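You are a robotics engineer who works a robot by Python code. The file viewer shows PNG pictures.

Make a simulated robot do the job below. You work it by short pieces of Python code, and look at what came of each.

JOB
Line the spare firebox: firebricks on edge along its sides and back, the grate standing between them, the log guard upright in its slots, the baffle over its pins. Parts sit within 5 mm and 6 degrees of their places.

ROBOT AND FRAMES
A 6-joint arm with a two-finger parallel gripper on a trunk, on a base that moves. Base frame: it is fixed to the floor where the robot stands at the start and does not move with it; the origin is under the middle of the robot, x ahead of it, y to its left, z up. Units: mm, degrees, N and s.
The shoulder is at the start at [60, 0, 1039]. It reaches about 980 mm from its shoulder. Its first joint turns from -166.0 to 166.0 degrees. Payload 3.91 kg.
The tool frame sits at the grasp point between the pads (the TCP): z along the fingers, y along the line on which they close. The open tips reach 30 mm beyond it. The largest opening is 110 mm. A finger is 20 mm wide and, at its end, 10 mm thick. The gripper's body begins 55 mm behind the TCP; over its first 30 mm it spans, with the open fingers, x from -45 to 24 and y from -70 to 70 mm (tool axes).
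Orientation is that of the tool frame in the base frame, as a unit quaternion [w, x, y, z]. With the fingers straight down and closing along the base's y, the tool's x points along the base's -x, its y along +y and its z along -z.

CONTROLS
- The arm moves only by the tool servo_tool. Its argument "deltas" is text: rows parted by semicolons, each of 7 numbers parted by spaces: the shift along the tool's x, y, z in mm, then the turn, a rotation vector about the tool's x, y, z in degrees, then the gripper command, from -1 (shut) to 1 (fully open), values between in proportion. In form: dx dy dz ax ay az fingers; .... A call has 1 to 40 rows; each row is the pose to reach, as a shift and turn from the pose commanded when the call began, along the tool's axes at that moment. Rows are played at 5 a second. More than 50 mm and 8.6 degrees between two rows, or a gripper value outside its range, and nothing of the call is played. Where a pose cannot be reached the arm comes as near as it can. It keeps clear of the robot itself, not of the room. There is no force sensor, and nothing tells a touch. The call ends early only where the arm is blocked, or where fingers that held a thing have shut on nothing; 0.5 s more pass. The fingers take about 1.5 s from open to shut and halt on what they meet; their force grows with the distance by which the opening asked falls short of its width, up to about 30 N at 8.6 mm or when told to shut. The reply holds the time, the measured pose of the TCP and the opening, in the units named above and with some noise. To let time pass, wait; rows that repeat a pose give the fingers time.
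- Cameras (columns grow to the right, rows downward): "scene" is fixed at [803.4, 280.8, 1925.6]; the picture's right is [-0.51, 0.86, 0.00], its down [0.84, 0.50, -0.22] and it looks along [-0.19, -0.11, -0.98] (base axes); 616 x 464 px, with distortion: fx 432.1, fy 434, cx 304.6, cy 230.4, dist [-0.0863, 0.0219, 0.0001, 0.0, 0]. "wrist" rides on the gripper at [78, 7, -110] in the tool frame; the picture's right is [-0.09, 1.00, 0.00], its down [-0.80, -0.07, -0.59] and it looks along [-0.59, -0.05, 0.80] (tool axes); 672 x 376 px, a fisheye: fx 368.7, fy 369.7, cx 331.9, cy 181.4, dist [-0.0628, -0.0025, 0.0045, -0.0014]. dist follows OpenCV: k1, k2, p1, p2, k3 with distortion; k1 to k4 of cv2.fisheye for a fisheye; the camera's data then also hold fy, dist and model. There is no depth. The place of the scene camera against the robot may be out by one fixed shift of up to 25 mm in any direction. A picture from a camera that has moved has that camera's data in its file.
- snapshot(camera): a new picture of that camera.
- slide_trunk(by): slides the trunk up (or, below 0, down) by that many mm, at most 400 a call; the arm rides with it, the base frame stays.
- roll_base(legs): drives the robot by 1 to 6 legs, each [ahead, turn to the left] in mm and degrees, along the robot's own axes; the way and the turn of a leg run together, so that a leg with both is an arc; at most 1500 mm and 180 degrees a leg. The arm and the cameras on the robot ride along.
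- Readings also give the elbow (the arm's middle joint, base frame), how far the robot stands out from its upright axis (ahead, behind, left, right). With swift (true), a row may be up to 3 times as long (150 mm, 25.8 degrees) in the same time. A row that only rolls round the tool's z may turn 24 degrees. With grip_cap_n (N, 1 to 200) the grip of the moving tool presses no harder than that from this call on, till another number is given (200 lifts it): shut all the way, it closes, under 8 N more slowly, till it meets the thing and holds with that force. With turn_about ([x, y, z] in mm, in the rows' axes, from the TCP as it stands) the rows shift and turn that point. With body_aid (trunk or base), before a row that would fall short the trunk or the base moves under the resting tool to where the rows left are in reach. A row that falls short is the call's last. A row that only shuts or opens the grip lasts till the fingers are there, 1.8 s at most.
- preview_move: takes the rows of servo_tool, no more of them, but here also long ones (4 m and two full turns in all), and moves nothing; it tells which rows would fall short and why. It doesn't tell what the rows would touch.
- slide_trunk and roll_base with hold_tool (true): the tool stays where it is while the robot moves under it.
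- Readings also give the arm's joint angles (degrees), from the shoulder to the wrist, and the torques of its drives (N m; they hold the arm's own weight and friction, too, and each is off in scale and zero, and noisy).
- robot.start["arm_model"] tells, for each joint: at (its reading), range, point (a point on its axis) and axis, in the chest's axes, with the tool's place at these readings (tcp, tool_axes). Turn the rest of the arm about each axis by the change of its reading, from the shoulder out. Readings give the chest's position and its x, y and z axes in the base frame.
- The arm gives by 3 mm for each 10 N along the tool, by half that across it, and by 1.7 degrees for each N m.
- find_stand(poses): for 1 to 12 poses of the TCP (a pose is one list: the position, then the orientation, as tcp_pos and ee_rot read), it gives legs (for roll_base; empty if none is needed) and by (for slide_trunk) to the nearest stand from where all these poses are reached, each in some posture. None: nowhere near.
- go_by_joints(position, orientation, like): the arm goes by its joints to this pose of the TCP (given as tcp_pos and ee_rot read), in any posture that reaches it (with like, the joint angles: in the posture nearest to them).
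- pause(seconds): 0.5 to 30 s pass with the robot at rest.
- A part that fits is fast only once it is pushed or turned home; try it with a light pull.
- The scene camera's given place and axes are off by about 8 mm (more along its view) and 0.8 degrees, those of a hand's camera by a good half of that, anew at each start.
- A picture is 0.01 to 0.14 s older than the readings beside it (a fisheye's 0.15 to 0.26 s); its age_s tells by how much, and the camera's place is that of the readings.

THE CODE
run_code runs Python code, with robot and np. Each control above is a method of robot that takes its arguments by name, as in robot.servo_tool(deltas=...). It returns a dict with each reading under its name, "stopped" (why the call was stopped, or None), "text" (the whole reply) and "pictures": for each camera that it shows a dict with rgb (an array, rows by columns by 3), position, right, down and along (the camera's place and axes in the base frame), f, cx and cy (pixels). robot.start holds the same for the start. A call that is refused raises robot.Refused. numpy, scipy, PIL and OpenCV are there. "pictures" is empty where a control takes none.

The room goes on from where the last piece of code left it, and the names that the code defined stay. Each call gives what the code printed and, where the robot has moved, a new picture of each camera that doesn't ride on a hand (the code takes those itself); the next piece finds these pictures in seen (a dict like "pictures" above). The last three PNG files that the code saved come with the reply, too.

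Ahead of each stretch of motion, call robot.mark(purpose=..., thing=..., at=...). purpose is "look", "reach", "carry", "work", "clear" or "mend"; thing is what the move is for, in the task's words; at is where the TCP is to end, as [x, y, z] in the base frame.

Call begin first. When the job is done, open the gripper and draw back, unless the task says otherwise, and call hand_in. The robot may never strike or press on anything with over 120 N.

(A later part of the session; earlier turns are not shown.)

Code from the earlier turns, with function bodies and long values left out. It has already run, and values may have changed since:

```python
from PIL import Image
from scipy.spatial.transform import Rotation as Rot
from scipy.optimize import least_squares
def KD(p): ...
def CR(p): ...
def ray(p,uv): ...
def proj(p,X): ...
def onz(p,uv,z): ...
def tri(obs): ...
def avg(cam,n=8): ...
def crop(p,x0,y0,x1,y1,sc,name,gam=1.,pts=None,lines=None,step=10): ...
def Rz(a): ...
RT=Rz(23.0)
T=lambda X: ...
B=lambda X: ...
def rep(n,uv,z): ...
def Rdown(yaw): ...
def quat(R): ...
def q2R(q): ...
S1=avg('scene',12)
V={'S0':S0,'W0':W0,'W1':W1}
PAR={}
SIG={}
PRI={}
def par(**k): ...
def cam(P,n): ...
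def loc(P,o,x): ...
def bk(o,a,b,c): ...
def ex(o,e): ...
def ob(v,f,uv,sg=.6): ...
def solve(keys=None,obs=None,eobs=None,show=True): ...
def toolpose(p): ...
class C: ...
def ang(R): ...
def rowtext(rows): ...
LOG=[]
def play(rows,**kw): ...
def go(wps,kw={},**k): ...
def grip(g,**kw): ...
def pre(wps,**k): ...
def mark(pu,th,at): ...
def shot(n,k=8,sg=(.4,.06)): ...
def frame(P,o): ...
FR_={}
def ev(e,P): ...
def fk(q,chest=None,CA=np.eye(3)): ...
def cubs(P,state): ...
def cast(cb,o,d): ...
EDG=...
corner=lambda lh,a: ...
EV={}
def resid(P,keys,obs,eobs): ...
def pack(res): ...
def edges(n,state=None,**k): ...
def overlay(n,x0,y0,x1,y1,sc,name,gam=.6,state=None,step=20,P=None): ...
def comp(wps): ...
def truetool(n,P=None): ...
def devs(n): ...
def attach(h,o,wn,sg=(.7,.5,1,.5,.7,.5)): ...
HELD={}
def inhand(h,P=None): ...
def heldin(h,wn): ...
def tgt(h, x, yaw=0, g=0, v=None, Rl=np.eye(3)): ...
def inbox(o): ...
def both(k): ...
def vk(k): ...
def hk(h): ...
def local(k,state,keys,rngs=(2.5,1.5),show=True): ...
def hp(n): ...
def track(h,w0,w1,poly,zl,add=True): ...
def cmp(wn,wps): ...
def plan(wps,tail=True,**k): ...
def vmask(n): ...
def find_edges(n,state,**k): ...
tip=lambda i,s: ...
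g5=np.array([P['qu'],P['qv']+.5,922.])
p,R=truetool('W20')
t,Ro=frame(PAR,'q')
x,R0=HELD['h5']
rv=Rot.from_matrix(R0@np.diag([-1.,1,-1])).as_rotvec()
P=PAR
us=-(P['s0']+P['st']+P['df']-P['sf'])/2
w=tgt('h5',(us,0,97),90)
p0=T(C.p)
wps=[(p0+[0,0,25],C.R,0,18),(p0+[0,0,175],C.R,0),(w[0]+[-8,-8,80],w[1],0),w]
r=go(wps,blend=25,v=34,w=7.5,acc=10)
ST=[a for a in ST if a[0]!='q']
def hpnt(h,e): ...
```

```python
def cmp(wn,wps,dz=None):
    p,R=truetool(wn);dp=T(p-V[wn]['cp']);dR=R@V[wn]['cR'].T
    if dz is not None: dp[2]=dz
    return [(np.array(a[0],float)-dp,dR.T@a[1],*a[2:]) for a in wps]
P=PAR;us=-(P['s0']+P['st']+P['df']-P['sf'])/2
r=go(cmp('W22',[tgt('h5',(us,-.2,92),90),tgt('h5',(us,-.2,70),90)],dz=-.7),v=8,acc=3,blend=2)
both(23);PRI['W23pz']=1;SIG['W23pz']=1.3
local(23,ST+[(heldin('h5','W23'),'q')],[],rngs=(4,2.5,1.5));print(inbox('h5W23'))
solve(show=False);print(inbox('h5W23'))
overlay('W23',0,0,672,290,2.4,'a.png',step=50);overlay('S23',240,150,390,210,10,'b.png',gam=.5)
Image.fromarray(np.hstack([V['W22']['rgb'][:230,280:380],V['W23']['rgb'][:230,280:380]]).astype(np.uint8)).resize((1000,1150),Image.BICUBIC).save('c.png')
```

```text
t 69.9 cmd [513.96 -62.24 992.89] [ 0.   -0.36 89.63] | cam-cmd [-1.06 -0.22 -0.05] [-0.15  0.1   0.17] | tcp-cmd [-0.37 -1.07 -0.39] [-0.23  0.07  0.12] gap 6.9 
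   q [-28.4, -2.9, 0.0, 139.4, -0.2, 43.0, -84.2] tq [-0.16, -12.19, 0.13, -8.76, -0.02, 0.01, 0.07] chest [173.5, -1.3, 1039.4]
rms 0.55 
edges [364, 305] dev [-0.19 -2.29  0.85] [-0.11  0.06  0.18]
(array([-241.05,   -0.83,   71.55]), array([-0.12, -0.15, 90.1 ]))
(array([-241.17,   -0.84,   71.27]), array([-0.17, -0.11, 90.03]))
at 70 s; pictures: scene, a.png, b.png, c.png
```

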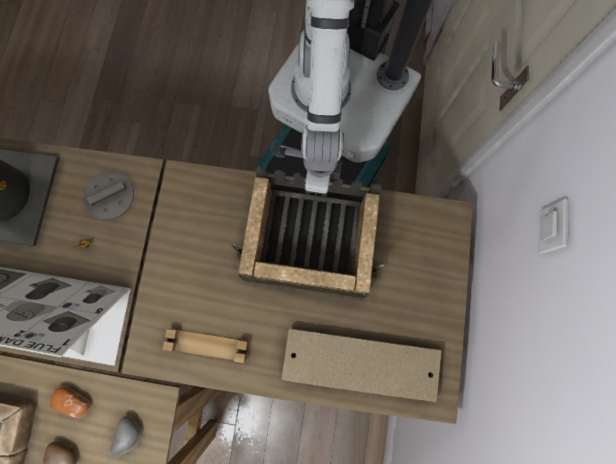

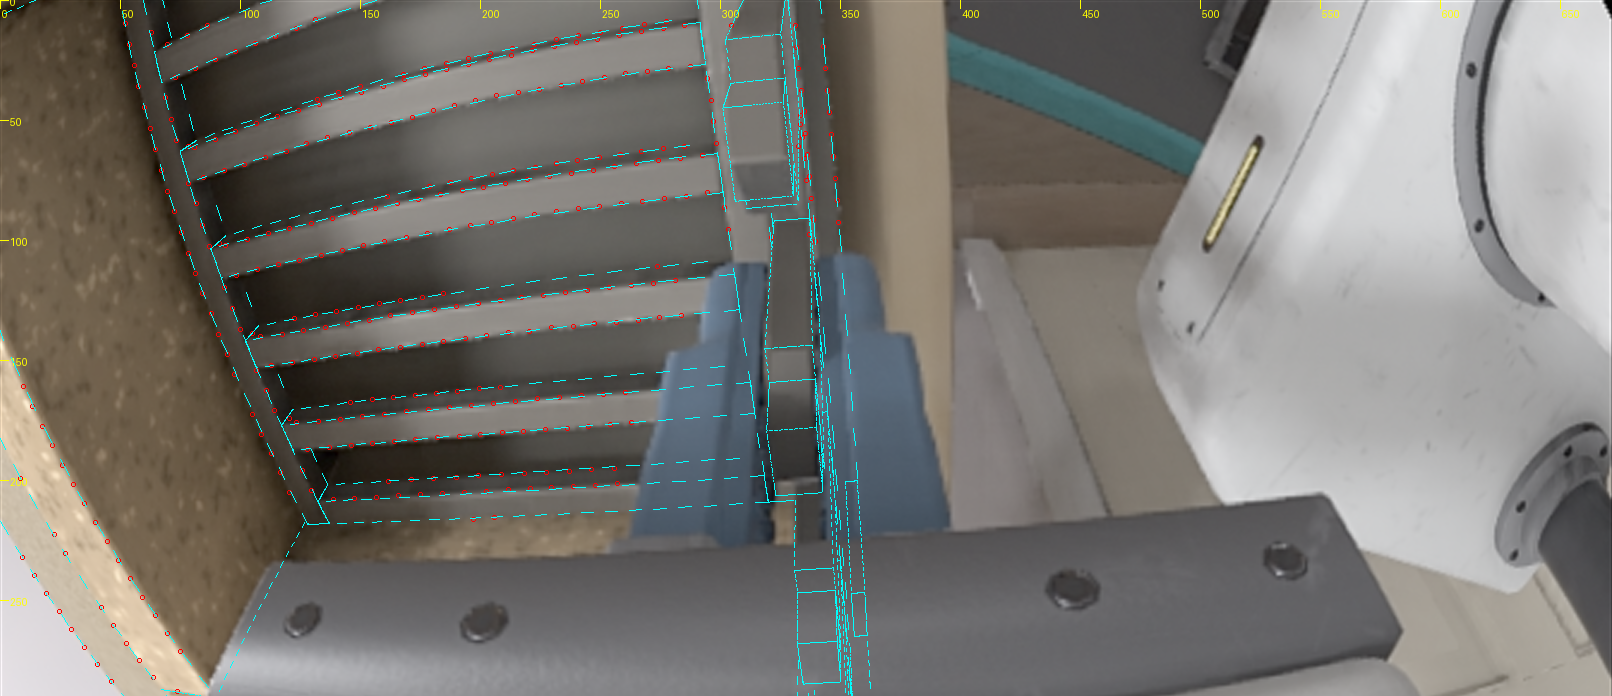

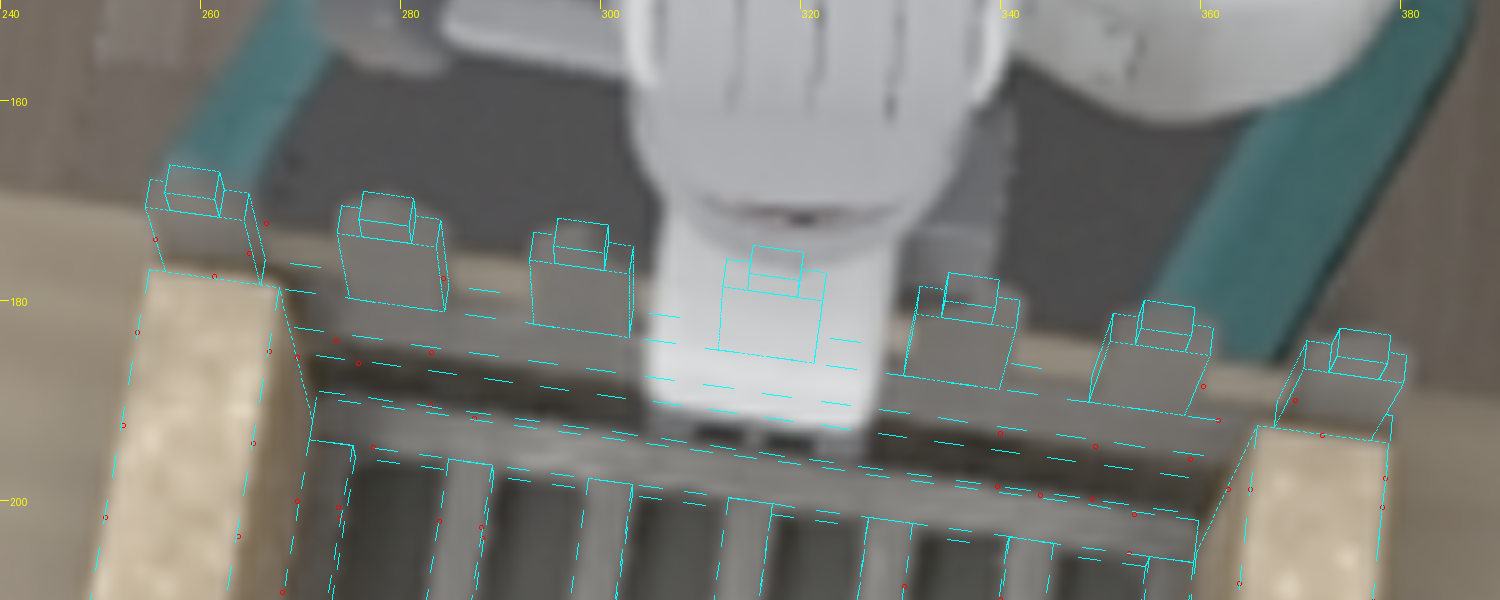

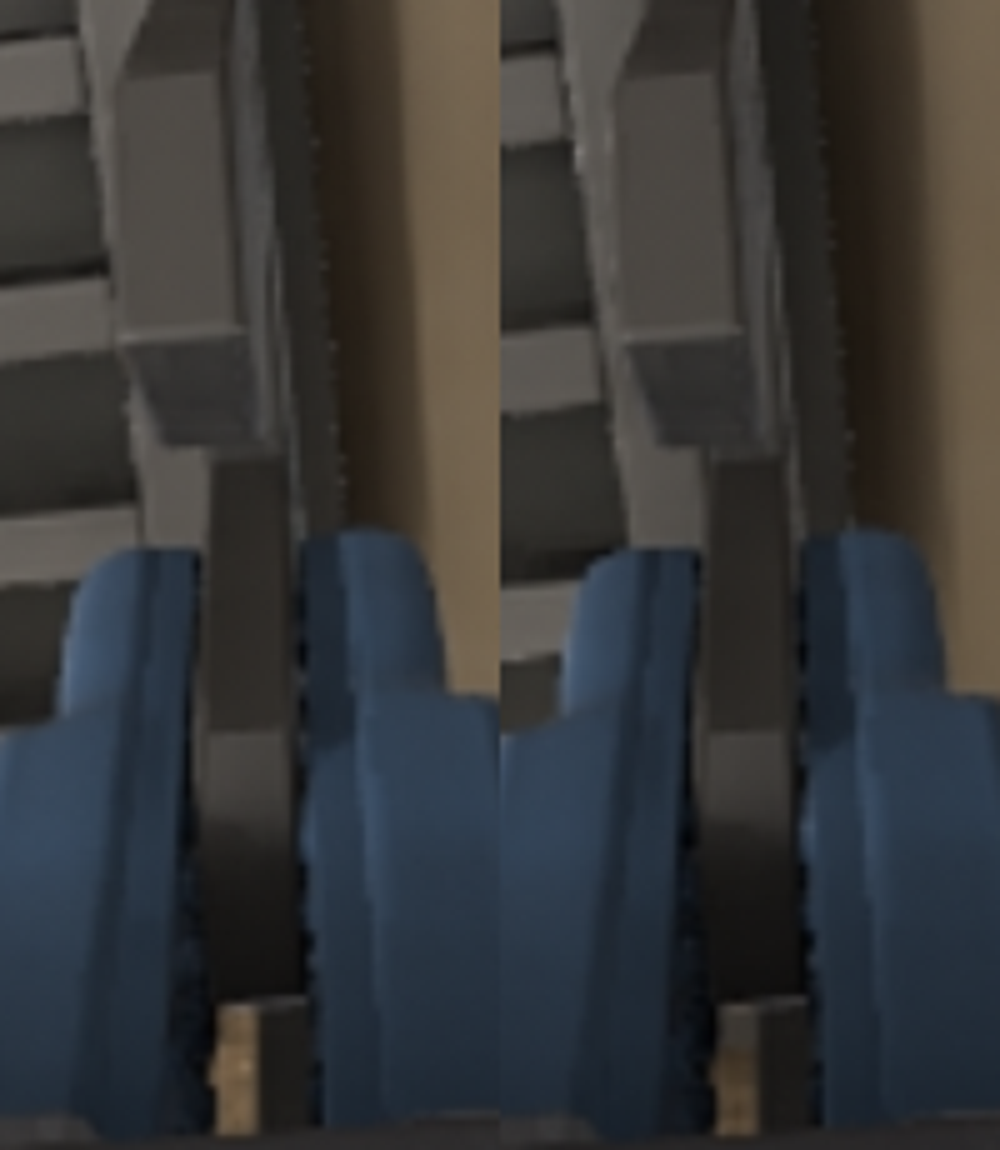

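```python
wps=cmp('W23',[tgt('h5',(us,-.3,58),90,v=6),tgt('h5',(us,-.1,8.8),90)],dz=-.5);pre(wps)
r=go(wps,v=10,acc=4,blend=2)
both(24);PRI['W24pz']=1;SIG['W24pz']=1.3
local(24,ST+[(heldin('h5','W24'),'q')],[],rngs=(4,2.5,1.5));print(inbox('h5W24'))
overlay('S24',240,150,390,220,10,'b.png',gam=.5)
Image.fromarray(np.hstack([V['W22']['rgb'][:230,280:380],V['W24']['rgb'][:230,280:380]]).astype(np.uint8)).resize((1000,1150),Image.BICUBIC).save('c.png')
```

```text
every row is in reach
t 72.3 cmd [514.12 -61.71 931.76] [ 0.17 -0.24 89.59] | cam-cmd [-0.2  -0.53  0.6 ] [-0.2   0.21  0.1 ] | tcp-cmd [ 0.74 -1.16  0.84] [-0.07  0.31 -0.  ] gap 7.4 
   q [-28.3, 5.5, 0.0, 143.2, 0.0, 31.3, -84.4] tq [-0.33, -13.31, 0.21, -6.6, -0.22, -0.19, 0.32] chest [173.3, -1.4, 1039.4]
rms 0.56 
edges [328, 287] dev [-0.01 -2.05  0.44] [-0.31  0.11  0.24]
(array([-240.89,   -0.37,    9.74]), array([-0.19,  0.04, 90.08]))
at 72 s; pictures: scene, b.png, c.png
```

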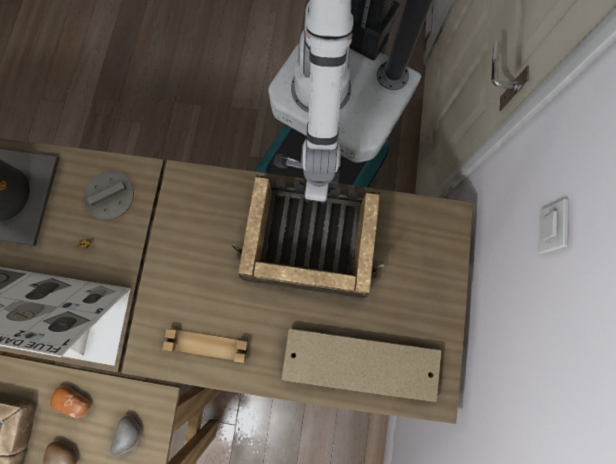

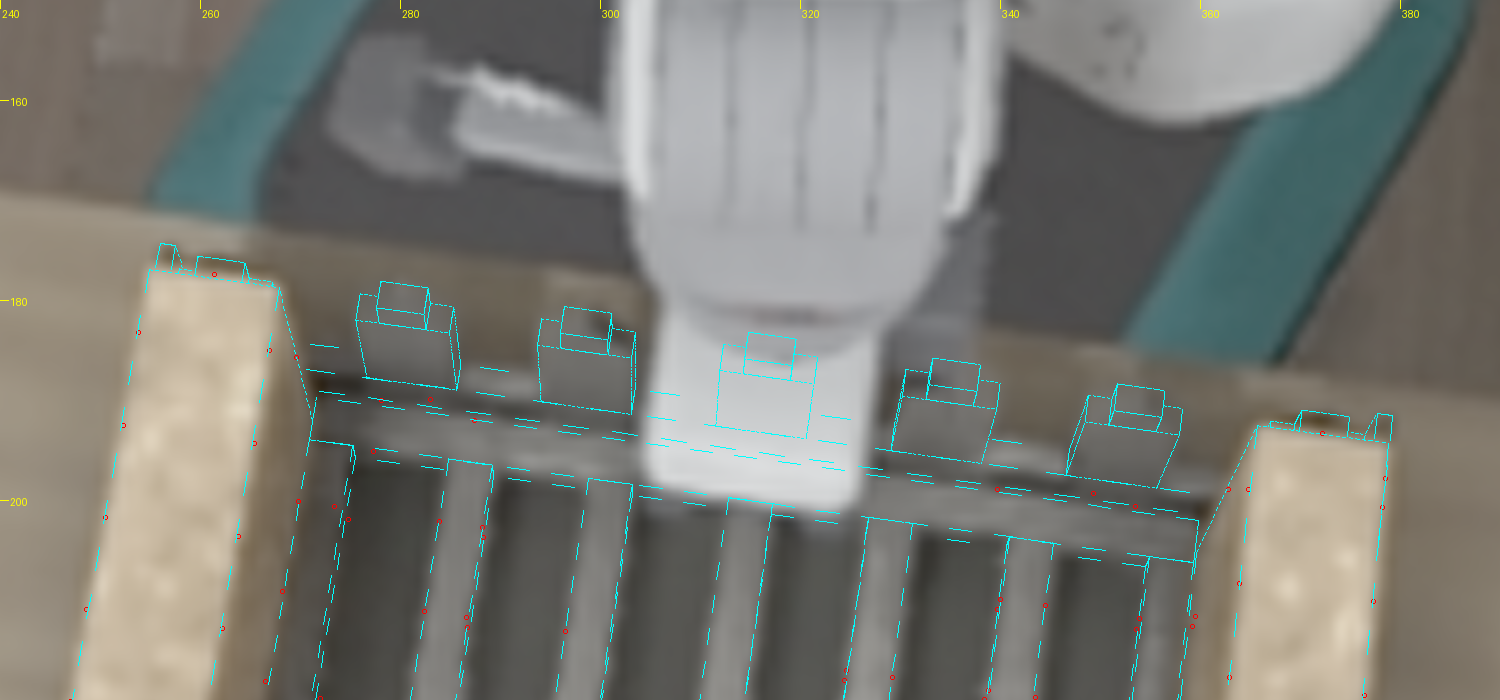

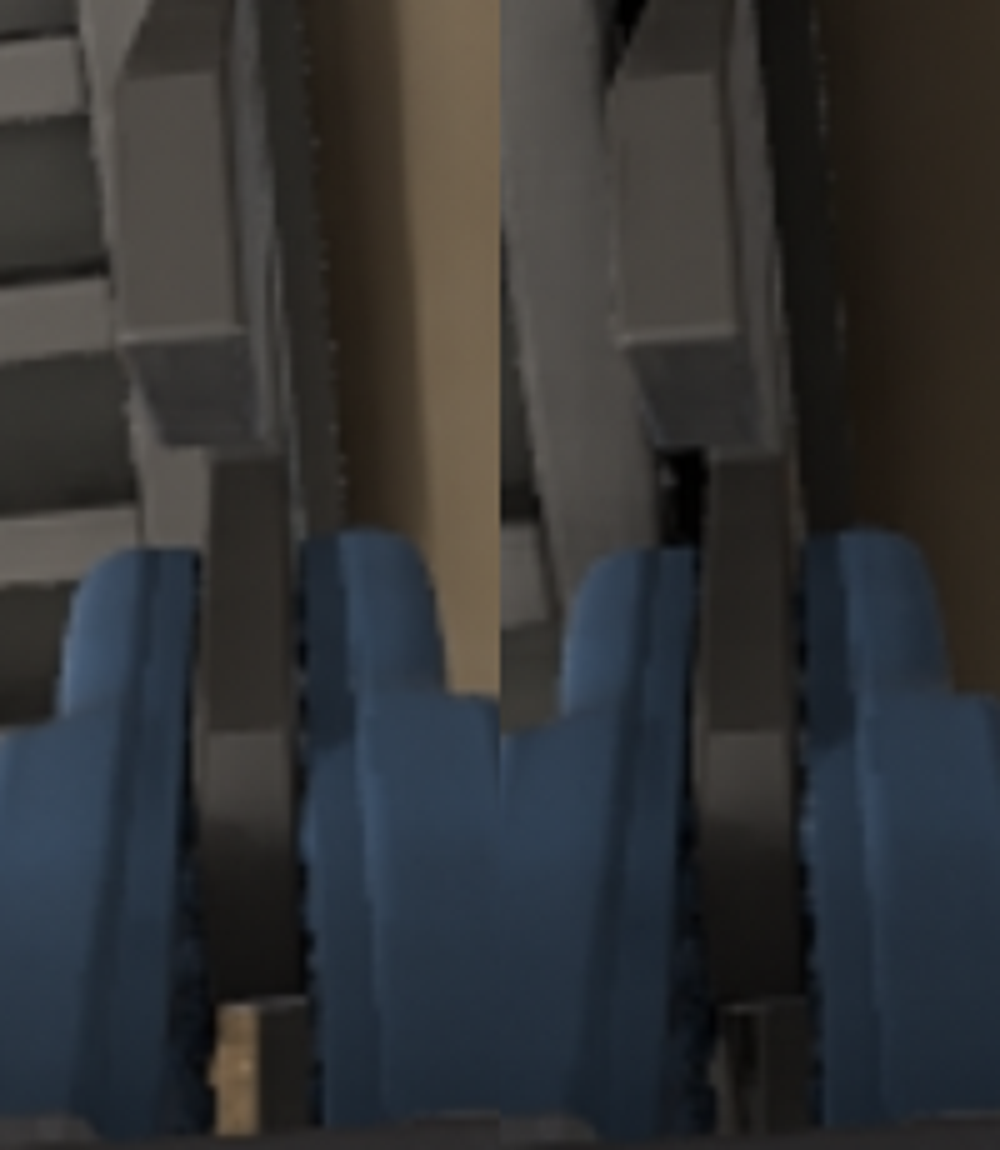

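```python
CH=np.array([173.5,0.3,1038.8]);JI=[0,1,3,4,5,6]
def ik(p,R,q0):
    def f(x):
        q=np.zeros(7);q[JI]=x;pts,Rq=fk(q,CH);return np.r_[pts[-1]-p,300*Rot.from_matrix(Rq@R.T).as_rotvec()]
    o=least_squares(f,np.array(q0,float)[JI]);q=np.zeros(7);q[JI]=o.x;return q,np.abs(o.fun).max()
def Ry(a): return Rot.from_euler('y',a,degrees=True).as_matrix()
SIDE=np.array([[0,0,1.],[1,0,0],[0,1,0]])   # tool x=+v, y=up, z=+u
def Rside(psi,al,tilt=0): return RT@Ry(tilt)@Rz(-psi)@Ry(al)@SIDE
q0=np.array(LOG[-1]['r']['joint angles'])
qs,_=ik(B([514,-62,1050]),C.R,q0);print('lift',qs)
for nm,p,R in[('pre',(710,178,930),Rside(20,10)),('grasp',(850,126,918),Rside(20,10)),('tilt',(860,126,900),Rside(20,0,20)),('t50',(900,126,950),Rside(20,0,50)),('up',(850,126,1060),Rside(20,0,20)),('over',(625,-39,1040),Rside(20,0,6)),('set',(625,-39,1000),Rside(20,0,8))]:
    for g in([-50,30,0,110,120,60,0],[-50,30,0,110,-60,-60,0]):
        q,e=ik(B(p),R,g);q=(q+180)%360-180;print(nm,q,round(e,2),end=' | ')
    print()
# hand outline check
for n,wn in(('S0','W0'),):
    p,R=truetool(wn);c=cam(PAR,n);Ls=[]
    for lh in([(-24,-60,-105),(24,60,-55)],[(-47,-17,-100),(-24,17,-55)]):
        lh=np.array(lh,float);Ls+=[proj(c,[p+R@corner(lh,a),p+R@corner(lh,b)]) for a,b in EDG]
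    for z in(-110,-135): Ls.append(proj(c,[p+R@[40*np.cos(a),40*np.sin(a),z] for a in np.linspace(0,6.3,40)]))
    crop(V[n],195,0,295,95,11,'a.png',.8,lines=Ls)
V['S1']=S1;p,R=truetool('W1');c=cam(PAR,'S1');Ls=[]
for lh in([(-24,-60,-105),(24,60,-55)],[(-47,-17,-100),(-24,17,-55)],[(62,-12,-140),(104,26,-98)]):
    lh=np.array(lh,float);Ls+=[proj(c,[p+R@corner(lh,a),p+R@corner(lh,b)]) for a,b in EDG]
for z in(-110,-135): Ls.append(proj(c,[p+R@[40*np.cos(a),40*np.sin(a),z] for a in np.linspace(0,6.3,40)]))
crop(S1,120,30,260,170,8,'b.png',.8,lines=Ls)
```

```text
lift [-28.45  -8.7    0.   134.37   0.18  54.08 -84.24]
pre [ -70.92   43.29    0.    118.14 -107.94   73.6  -107.92] 0.0 | pre [-70.92  43.28   0.   118.14  72.06 -73.58  72.07] 0.0 | 
grasp [ -55.72   49.89    0.    103.61 -120.21   65.07 -113.05] 0.0 | grasp [-55.72  49.89   0.   103.61  59.79 -65.06  66.94] 0.0 | 
tilt [-54.75  49.74   0.   100.61  65.97 -55.82  54.39] 0.0 | tilt [-54.75  49.74   0.   100.61  65.97 -55.82  54.39] 0.0 | 
t50 [-50.1   45.72   0.    81.49 120.57 -42.31 -13.27] 0.0 | t50 [-50.1   45.72   0.    81.49 120.57 -42.31 -13.27] 0.0 | 
up [-55.31  32.29   0.   101.94  77.93 -51.1   35.18] 0.0 | up [-55.31  32.29   0.   101.94  77.93 -51.1   35.18] 0.0 | 
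over [ -52.22   15.04    0.    153.61 -129.25   77.06 -100.87] 0.0 | over [-52.21  15.04   0.   153.61  50.75 -77.05  79.12] 0.0 | 
set [ -52.13   22.66    0.    153.59 -130.25   80.05  -95.64] 0.0 | set [-52.12  22.65   0.   153.59  49.75 -80.04  84.35] 0.0 |
at 72 s; pictures: a.png, b.png
```

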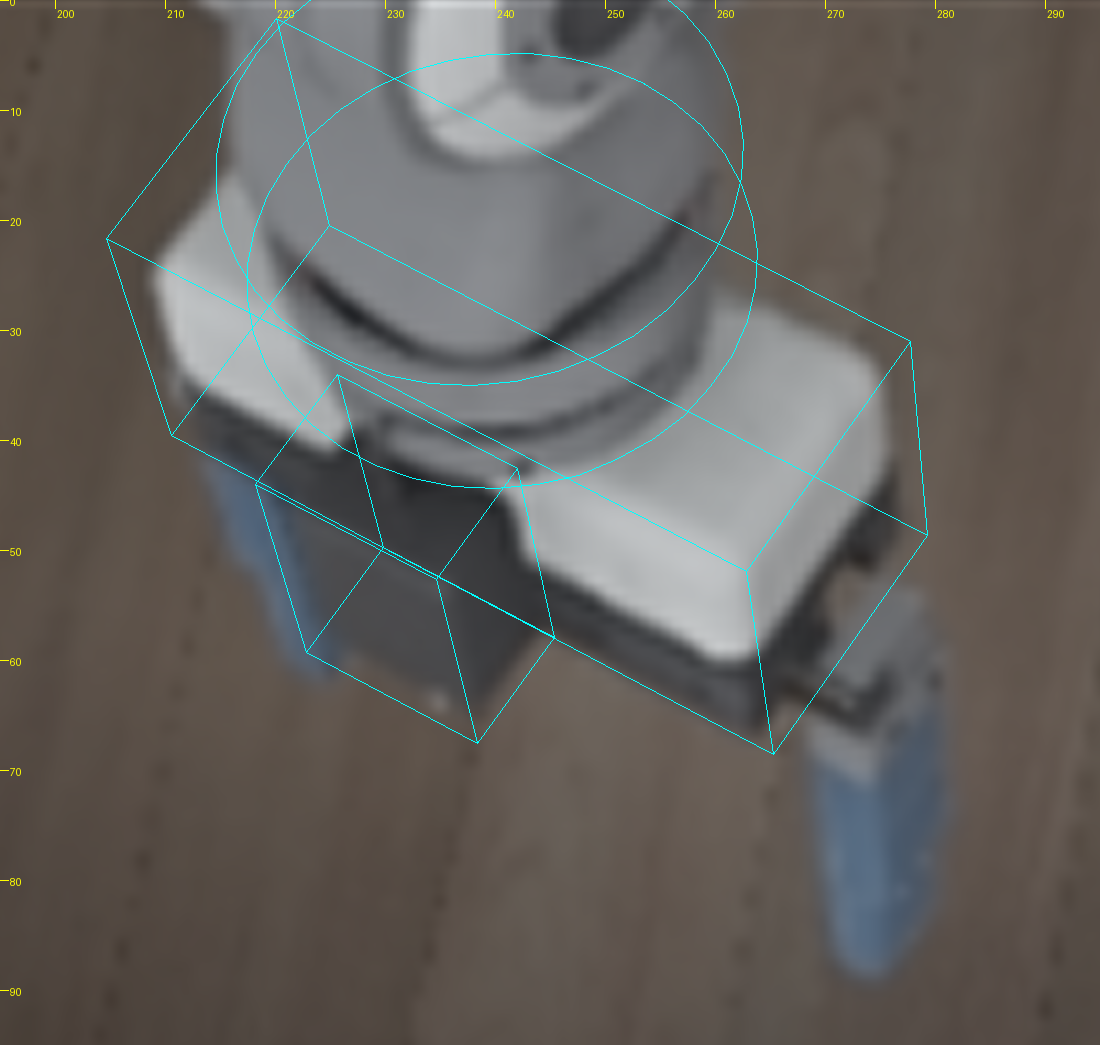

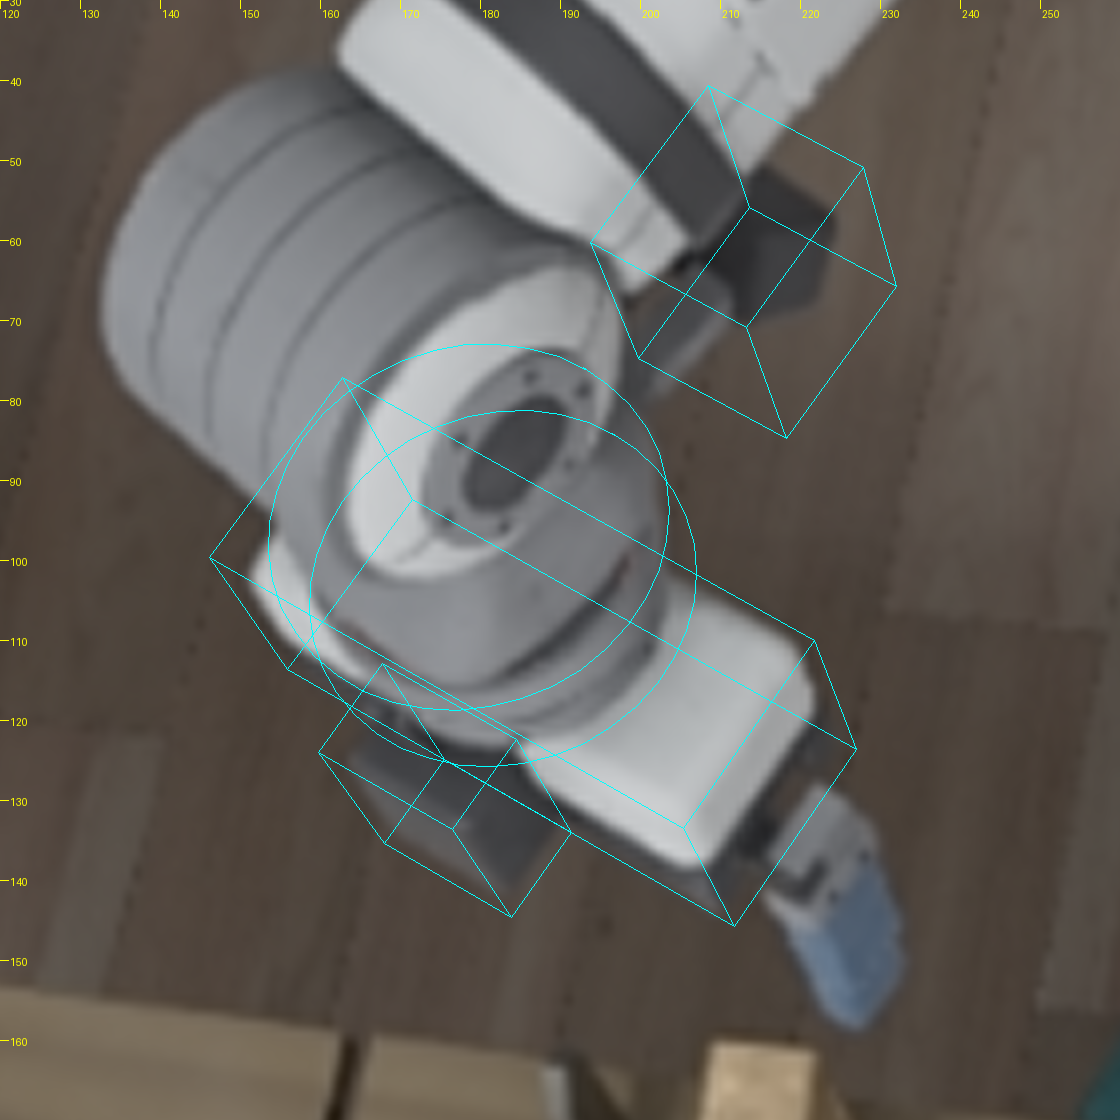

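```python
def boxpts(lo,hi,st=8):
    ax=[np.linspace(a,b,max(2,int((b-a)/st)+1)) for a,b in zip(lo,hi)];return np.stack(np.meshgrid(*ax),-1).reshape(-1,3)
def hand(g):
    h=g/2;a=np.linspace(0,6.28,24);d={}
    d['fing']=np.concatenate([boxpts((-10,h,5),(10,h+10,30))*[1,s,1] for s in(1,-1)]+[boxpts((-10,h,-55),(10,h+15,5))*[1,s,1] for s in(1,-1)])
    d['body']=np.concatenate([boxpts((-24,-59,-98),(24,59,-55)),boxpts((-47,-17,-98),(-24,17,-55))])
    d['cam']=np.concatenate([boxpts((66,-12,-142),(104,26,-100)),boxpts((30,-3,-135),(66,15,-100))])
    sp=np.random.RandomState(0).randn(400,3);sp/=np.linalg.norm(sp,axis=1)[:,None]
    d['wrist']=np.concatenate([np.c_[38*np.cos(a),38*np.sin(a),0*a+z] for z in range(-180,-95,8)]+[sp*57+[0,0,-205]])
    return d
def sdist(X,cb):
    out=np.full(len(X),1e9)
    for on,e,_,t,R,lh in cb:
        q=np.abs((X-t)@R-lh.mean(0))-(lh[1]-lh[0])/2;out=np.minimum(out,np.linalg.norm(np.maximum(q,0),axis=1)+np.minimum(q.max(1),0))
    return out
FR_['s']=lambda P:(B([P['su'],P['sv'],P['zt']+P['ft']]),RT@Rz(P['sa']))
x=T(frame(PAR,'h5W24')[0]);par(su=(x[0],1),sv=(x[1],1),sa=(89.85,.5))
ST=[a for a in ST if a[0]!='s']+[('s','q')]
def clear(p,R,g,skip=('f',)):
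    cb=cubs(PAR,[a for a in ST if a[0] not in skip]);o={}
    for k,X in hand(g).items():
        X=X@R.T+p;Xt=T(X);ov=Xt[:,0]>455
        o[k]=(round(sdist(X,cb).min()),round((X[ov,2].min() if ov.any() else 9999)-PAR['zt'],1),round(378-Xt[:,1].max()))
    return ' '.join(f'{k}:{v[0]}/{v[1]}/{v[2]}' for k,v in o.items())
CH=np.array([63.5,0.3,1038.8])
ps=fk(qs,CH)[0][-1]
qp,_=ik(B((710,178,935)),Rside(20,10),[-60,45,0,100,-110,70,-108]);print(qp)
for s_ in np.linspace(0,1,11):
    q=qs+(qp-qs)*s_;pts,R=fk(q,CH);print(round(s_,1),T(pts[-1]),clear(pts[-1],R,110))
q=qp
for nm,p,R in[('grasp',(850,126,918),Rside(20,10)),('tilt',(860,126,900),Rside(20,0,20)),('t50',(900,126,950),Rside(20,0,50)),('up',(850,126,1060),Rside(20,0,10)),('over',(625,-39,1040),Rside(20,0,6)),('set',(625,-39,1000),Rside(20,0,8)),('out',(590,-27,1040),Rside(20,0,8))]:
    q,e=ik(B(p),R,q);print(nm,q,clear(B(p),R,110 if nm in('grasp','out') else 20))
```

```text
[ -58.98   45.8     0.    109.46 -117.66   67.15 -112.11]
0.0 [ 412.74  -19.02 1050.  ] fing:82/173.2/386 body:153/258.1/350 cam:213/9151.9/427 wrist:204/374.6/341
0.1 [ 430.82  -34.99 1037.18] fing:60/154.4/379 body:128/236.2/347 cam:200/298.4/418 wrist:178/282.8/321
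0.2 [ 455.38  -47.65 1027.55] fing:40/137.9/370 body:102/214.5/345 cam:189/282.7/403 wrist:152/261.3/299
0.3 [ 486.09  -54.53 1020.27] fing:29/123.5/360 body:78/193.3/335 cam:167/270.8/383 wrist:125/240.8/273
0.4 [ 521.87  -53.36 1014.28] fing:38/110.7/347 body:55/172.7/321 cam:145/256.8/358 wrist:100/220.5/247
0.5 [ 560.93  -42.24 1008.3 ] fing:26/98.8/332 body:32/152.4/306 cam:120/240.1/322 wrist:77/199.6/218
0.6 [ 600.88  -19.91 1001.01] fing:1/86.8/310 body:9/132.0/283 cam:97/220.2/271 wrist:55/177.7/189
0.7 [638.84  14.13 991.09] fing:-15/73.9/281 body:-7/111.2/250 cam:65/196.6/213 wrist:33/154.2/159
0.8 [671.71  59.49 977.37] fing:-15/58.8/247 body:-2/89.2/215 cam:74/169.2/156 wrist:30/128.3/129
0.9 [696.38 114.85 958.88] fing:4/40.7/209 body:18/65.5/178 cam:100/134.0/102 wrist:51/99.7/101
1.0 [710. 178. 935.] fing:51/18.1/168 body:64/39.4/141 cam:146/93.5/54 wrist:88/66.6/74
grasp [ -46.98   55.81    0.     88.61 -124.8    56.4  -119.01] fing:56/1.1/220 body:19/22.4/193 cam:99/76.5/106 wrist:33/49.6/126
tilt [ -46.36   56.26    0.     84.78 -115.92   47.6  -133.77] fing:61/23.3/224 body:22/12.4/196 cam:102/61.6/106 wrist:35/49.2/125
t50 [ -43.23   57.1     0.     58.7   -49.48   44.19 -211.8 ] fing:105/65.9/224 body:65/98.3/196 cam:143/140.0/106 wrist:87/148.7/125
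up [ -47.07   42.14    0.     89.36 -116.59   50.48 -136.2 ] fing:98/186.9/224 body:55/162.4/196 cam:125/211.3/106 wrist:67/189.5/125
over [ -36.91   20.78    0.    140.93 -143.51   69.38 -102.87] fing:82/167.2/389 body:41/138.8/361 cam:64/187.1/271 wrist:60/162.1/290
set [ -36.87   26.59    0.    140.87 -144.33   72.18 -100.09] fing:63/127.1/389 body:11/100.6/361 cam:27/149.2/271 wrist:32/128.0/290
out [ -40.71   17.33    0.    145.66 -139.38   69.27 -103.83] fing:34/122.5/377 body:38/140.6/349 cam:67/189.2/259 wrist:63/168.6/278
at 72 s; pictures: none, as the robot has not moved
```

```python
pm=np.array([700,181,1000.])
qm,_=ik(B(pm),Rside(20,10),[-60,45,0,100,62,-67,68]);print(qm)
for s_ in np.linspace(0,1,11):
    q=qs+(qm-qs)*s_;pts,R=fk(q,CH);print(round(s_,1),T(pts[-1]),clear(pts[-1],R,110))
q=qm
for nm,p,R in[('grasp',(850,126,918),Rside(20,10)),('tilt',(860,126,900),Rside(20,0,20)),('t50',(900,126,950),Rside(20,0,50)),('up',(850,126,1060),Rside(20,0,10)),('over',(625,-39,1040),Rside(20,0,6)),('set',(625,-39,1000),Rside(20,0,8)),('out',(590,-27,1040),Rside(20,0,8))]:
    q,e=ik(B(p),R,q);print(nm,q)
```

```text
[-59.93  37.47   0.   111.58  65.77 -64.83  61.56]
0.0 [ 412.74  -19.02 1050.  ] fing:82/173.2/386 body:153/258.1/350 cam:213/9151.9/427 wrist:204/374.6/341
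0.1 [ 466.83   21.67 1041.3 ] fing:61/170.2/325 body:138/245.8/312 cam:197/9151.9/391 wrist:183/290.2/321
0.2 [ 517.9    60.3  1036.54] fing:51/148.0/267 body:118/227.7/275 cam:163/260.3/352 wrist:164/269.4/299
0.3 [ 565.11   94.78 1034.25] fing:39/150.1/219 body:99/216.9/235 cam:128/222.7/311 wrist:135/254.1/269
0.4 [ 607.47  123.7  1032.93] fing:31/153.5/183 body:88/210.8/207 cam:89/197.2/270 wrist:117/239.3/242
0.5 [ 643.91  146.33 1031.23] fing:15/141.5/161 body:68/190.9/184 cam:72/177.0/216 wrist:105/224.2/216
0.6 [ 673.26  162.58 1028.2 ] fing:0/127.7/149 body:55/170.2/161 cam:105/163.2/161 wrist:98/208.2/190
0.7 [ 694.38  172.98 1023.35] fing:16/113.6/149 body:59/150.1/150 cam:131/155.7/118 wrist:95/191.0/160
0.8 [ 706.28  178.53 1016.7 ] fing:33/100.7/156 body:58/132.0/146 cam:137/153.4/86 wrist:95/172.6/130
0.9 [ 708.26  180.65 1008.67] fing:50/90.3/165 body:61/116.5/145 cam:145/154.9/65 wrist:97/153.1/101
1.0 [ 700.  181. 1000.] fing:61/83.1/165 body:75/104.4/138 cam:156/158.5/51 wrist:103/131.6/71
grasp [-46.98  55.81   0.    88.61  55.2  -56.38  60.97]
tilt [-46.36  56.26   0.    84.78  64.09 -47.59  46.22]
t50 [-43.23  57.1    0.    58.71 130.53 -44.18 -31.81]
up [-47.07  42.14   0.    89.36  63.42 -50.46  43.78]
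over [-36.91  20.77   0.   140.92  36.5  -69.36  77.12]
set [-36.87  26.58   0.   140.87  35.68 -72.17  79.9 ]
out [-40.71  17.33   0.   145.65  40.62 -69.26  76.16]
at 72 s; pictures: none, as the robot has not moved
```

```python
p0=T(C.p);mark('clear','log guard',(p0[0],p0[1],1110))
r=play([(C.p+[0,0,.8],C.R,36)])
assert r['finger_gap']>30
r=go([(p0+[0,0,60],C.R,50,25),((p0[0],p0[1],1110),C.R,110)],v=36)
both(25);PRI['W25pz']=-3;SIG['W25pz']=3
local(25,ST,['su','sv','sa'],rngs=(4,2.5,1.5));print(inbox('s'))
overlay('S25',240,150,390,220,10,'b.png',gam=.5);crop(V['W25'],240,60,420,235,7,'a.png',.6)
mark('reach','baffle',(850,126,918))
r=robot.roll_base(legs=[[-110,0]]);print(r['text'])
CH=np.array([r['robot x, y, heading'][0],r['robot x, y, heading'][1],1038.8]);qs=np.array(r['joint angles'])
pm=np.array([670,192,1060.]);qm,_=ik(B(pm),Rside(20,10),qm);print(qm)
for s_ in np.linspace(0,1,11):
    q=qs+(qm-qs)*s_;pts,R=fk(q,CH);print(round(s_,1),T(pts[-1]),clear(pts[-1],R,110))
```

```text
t 73.1 cmd [514.12 -61.71 932.56] [ 0.17 -0.24 89.59] | cam-cmd [-0.65  0.9  -1.36] [-0.09  0.27  0.09] | tcp-cmd [ 0.19 -0.16 -1.36] [-0.01  0.21 -0.  ] gap 36.0 
   q [-28.5, 5.6, 0.0, 143.2, 0.1, 31.2, -84.3] tq [-0.16, -11.45, 0.16, -4.7, 0.02, -0.08, 0.06] chest [173.1, -1.4, 1039.4]
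t 75.2 cmd [ 514.12  -61.71 1110.  ] [ 0.17 -0.24 89.59] | cam-cmd [-0.46  0.37  0.04] [-0.16  0.01  0.05] | tcp-cmd [ 0.65 -0.36 -0.5 ] [-0.14 -0.01 -0.  ] gap 109.9 
   q [-28.4, -12.7, 0.0, 127.9, 0.0, 64.5, -84.2] tq [0.2, -6.14, 0.17, -7.57, 0.04, -0.03, 0.05] chest [173.1, -1.5, 1039.4]
rms 0.6 su=514.08±0.23 sv=-64.68±1.23 sa=90.09±0.15
edges [382, 311] dev [-0.81 -1.02  1.15] [-0.3   0.07  0.12]
(array([-240.96,   -1.76,    9.86]), array([ 0.  ,  0.  , 90.34]))
time: 76.8
tcp_pos: [385.6, 143.5, 1109.2]
ee_rot: [-0.002, 0.832, -0.555, 0.001]
finger_gap: 109.9
joint angles: [-28.4, -12.7, 0.0, 127.9, 0.0, 64.5, -84.2]
joint torques: [-0.04, -6.39, 0.16, -7.49, -0.02, -0.09, 0.11]
elbow: [73.1, -23.1, 1437.7]
trunk travel left (down, up): [-464.0, 146.0]
robot x, y, heading: [60.5, 1.1, -0.2]
stands out: [393.0, 260.0, 263.0, 263.0]
chest position: [61.6, -0.1, 1038.8]
chest axes: [[1.0, -0.0002, 0.0006], [0.0002, 1.0, 0.0], [-0.0006, 0.0, 1.0]]
[-62.78  29.26   0.   114.01  70.99 -64.17  54.95]
0.0 [ 410.89  -17.82 1109.13] fing:135/232.4/385 body:208/317.3/349 cam:266/9151.9/426 wrist:258/434.7/339
0.1 [ 464.1    28.82 1099.19] fing:111/228.2/319 body:194/303.1/307 cam:246/9151.9/386 wrist:239/347.3/318
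0.2 [ 513.38   73.59 1094.84] fing:101/206.4/255 body:172/284.6/266 cam:214/314.8/344 wrist:215/325.2/290
0.3 [ 558.25  113.42 1094.06] fing:98/211.0/200 body:157/275.1/222 cam:172/275.5/300 wrist:191/310.0/258
0.4 [ 598.07  146.22 1094.66] fing:80/214.2/160 body:145/267.9/189 cam:139/250.8/257 wrist:174/295.9/228
0.5 [ 631.92  170.88 1094.6 ] fing:60/203.3/135 body:127/248.8/165 cam:127/232.6/202 wrist:164/281.7/201
0.6 [ 658.63  187.23 1092.42] fing:53/190.4/123 body:117/229.0/142 cam:152/221.3/145 wrist:158/266.6/177
0.7 [ 676.87  195.93 1087.4 ] fing:53/176.6/127 body:109/209.9/131 cam:180/216.0/102 wrist:153/250.0/151
0.8 [ 685.39  198.33 1079.67] fing:57/163.3/140 body:102/192.3/131 cam:185/214.9/73 wrist:148/232.0/120
0.9 [ 683.24  196.28 1070.09] fing:65/151.8/151 body:108/176.9/132 cam:188/216.2/52 wrist:144/212.7/90
1.0 [ 670.  192. 1060.] fing:70/143.1/154 body:114/164.4/127 cam:194/218.5/40 wrist:142/191.6/60
at 77 s; pictures: scene, b.png, a.png
```

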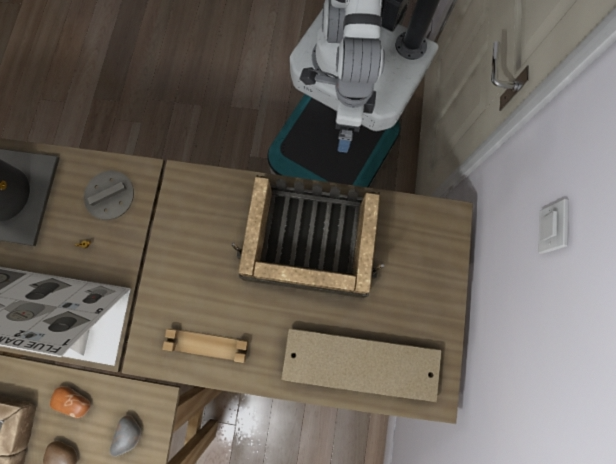

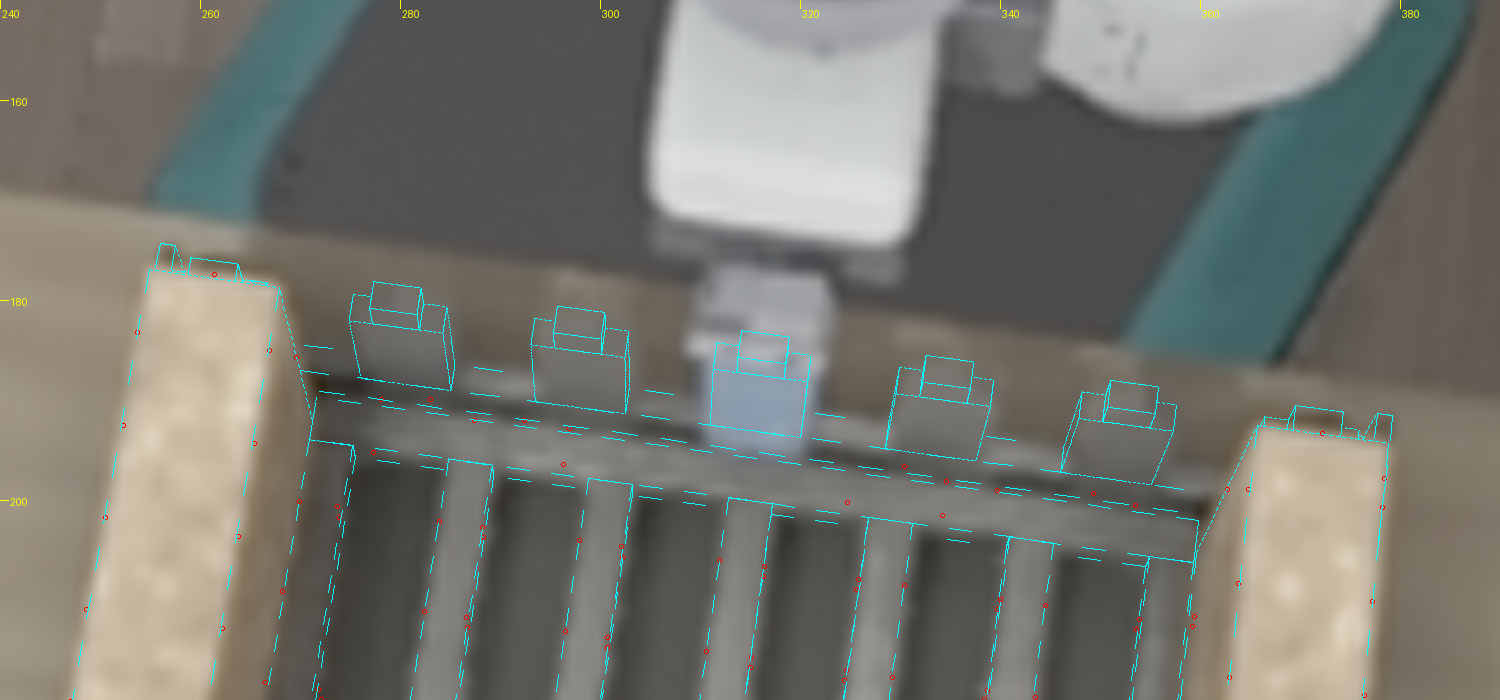

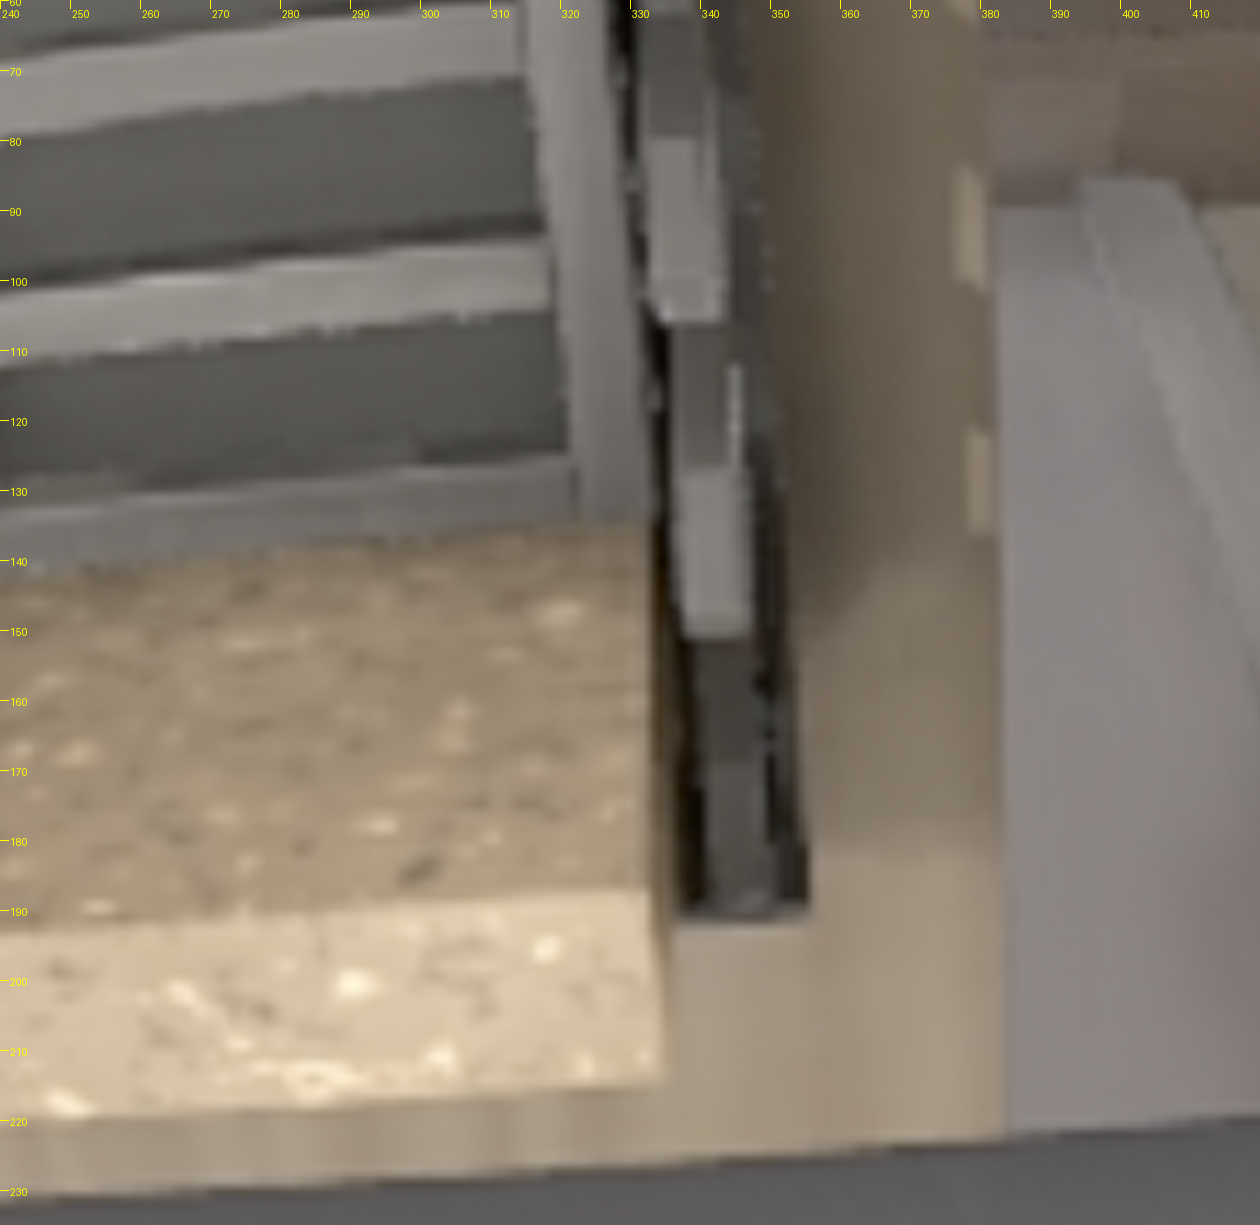

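```python
pm=np.array([695,183,1055.]);Rm=Rside(20,10);qm,_=ik(B(pm),Rm,qm)
r=robot.go_by_joints(position=[float(x) for x in B(pm)],orientation=[float(x) for x in quat(Rm)],like=[float(x) for x in qm]);print(r['text'])
assert not r['stopped'] and np.linalg.norm(r['tcp_pos']-B(pm))<6 and np.abs(np.array(r['joint angles'])-qm).max()<6
p_,R_=toolpose(robot.snapshot(camera='wrist')['pictures']['wrist']);print(T(p_),T(r['tcp_pos']),T(np.degrees(Rot.from_matrix(R_@Rm.T).as_rotvec())))
C.p,C.R=B(pm),Rm
r=go([((700,181,945),Rm,110),((715,175.5,932),Rm,110)],v=30,acc=9,blend=15)
both(26)
local(26,ST,[],rngs=(5,2.5,1.5))
overlay('W26',0,0,672,290,2.4,'a.png',step=50)
im=np.clip(V['W26']['rgb']/255,0,1)**.45*255
Image.fromarray(np.rot90(im[:260,100:420]).astype(np.uint8)).resize((1170,1440),Image.BICUBIC).save('b.png')
```

```text
time: 80.2
tcp_pos: [568.8, 439.3, 1054.1]
ee_rot: [0.441, 0.529, 0.554, 0.467]
finger_gap: 109.9
joint angles: [-60.3, 31.2, 0.0, 111.4, 69.1, -62.6, 55.1]
joint torques: [0.33, -21.92, 0.11, -6.43, -0.66, -0.82, 0.07]
elbow: [240.0, 209.2, 1364.1]
trunk travel left (down, up): [-464.0, 146.0]
robot x, y, heading: [61.9, -0.9, -0.1]
stands out: [548.0, 260.0, 536.0, 263.0]
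chest position: [61.6, 1.1, 1038.6]
chest axes: [[1.0, -0.0002, -0.0001], [0.0002, 1.0, 0.0001], [0.0001, -0.0001, 1.0]]
[ 694.18  181.4  1056.01] [ 695.23  182.13 1054.1 ] [ 0.16 -0.17 -0.15]
t 82.1 cmd [715.  175.5 932. ] [ -27.36  -75.18 -110.  ] | cam-cmd [ 0.02 -0.3   0.99] [ 0.14 -0.19 -0.08] | tcp-cmd [0.25 0.3  1.  ] [ 0.13 -0.07 -0.02] gap 109.9 
   q [-58.3, 46.5, 0.0, 108.5, 61.8, -66.9, 68.0] tq [0.2, -25.75, 0.06, -4.81, -0.45, -0.95, 0.06] chest [61.7, 1.3, 1038.6]
rms 0.67 
edges [84, 315] dev [-4.03  3.26 -0.81] [ 0.13  0.03 -0.01]
at 82 s; pictures: scene, a.png, b.png
```

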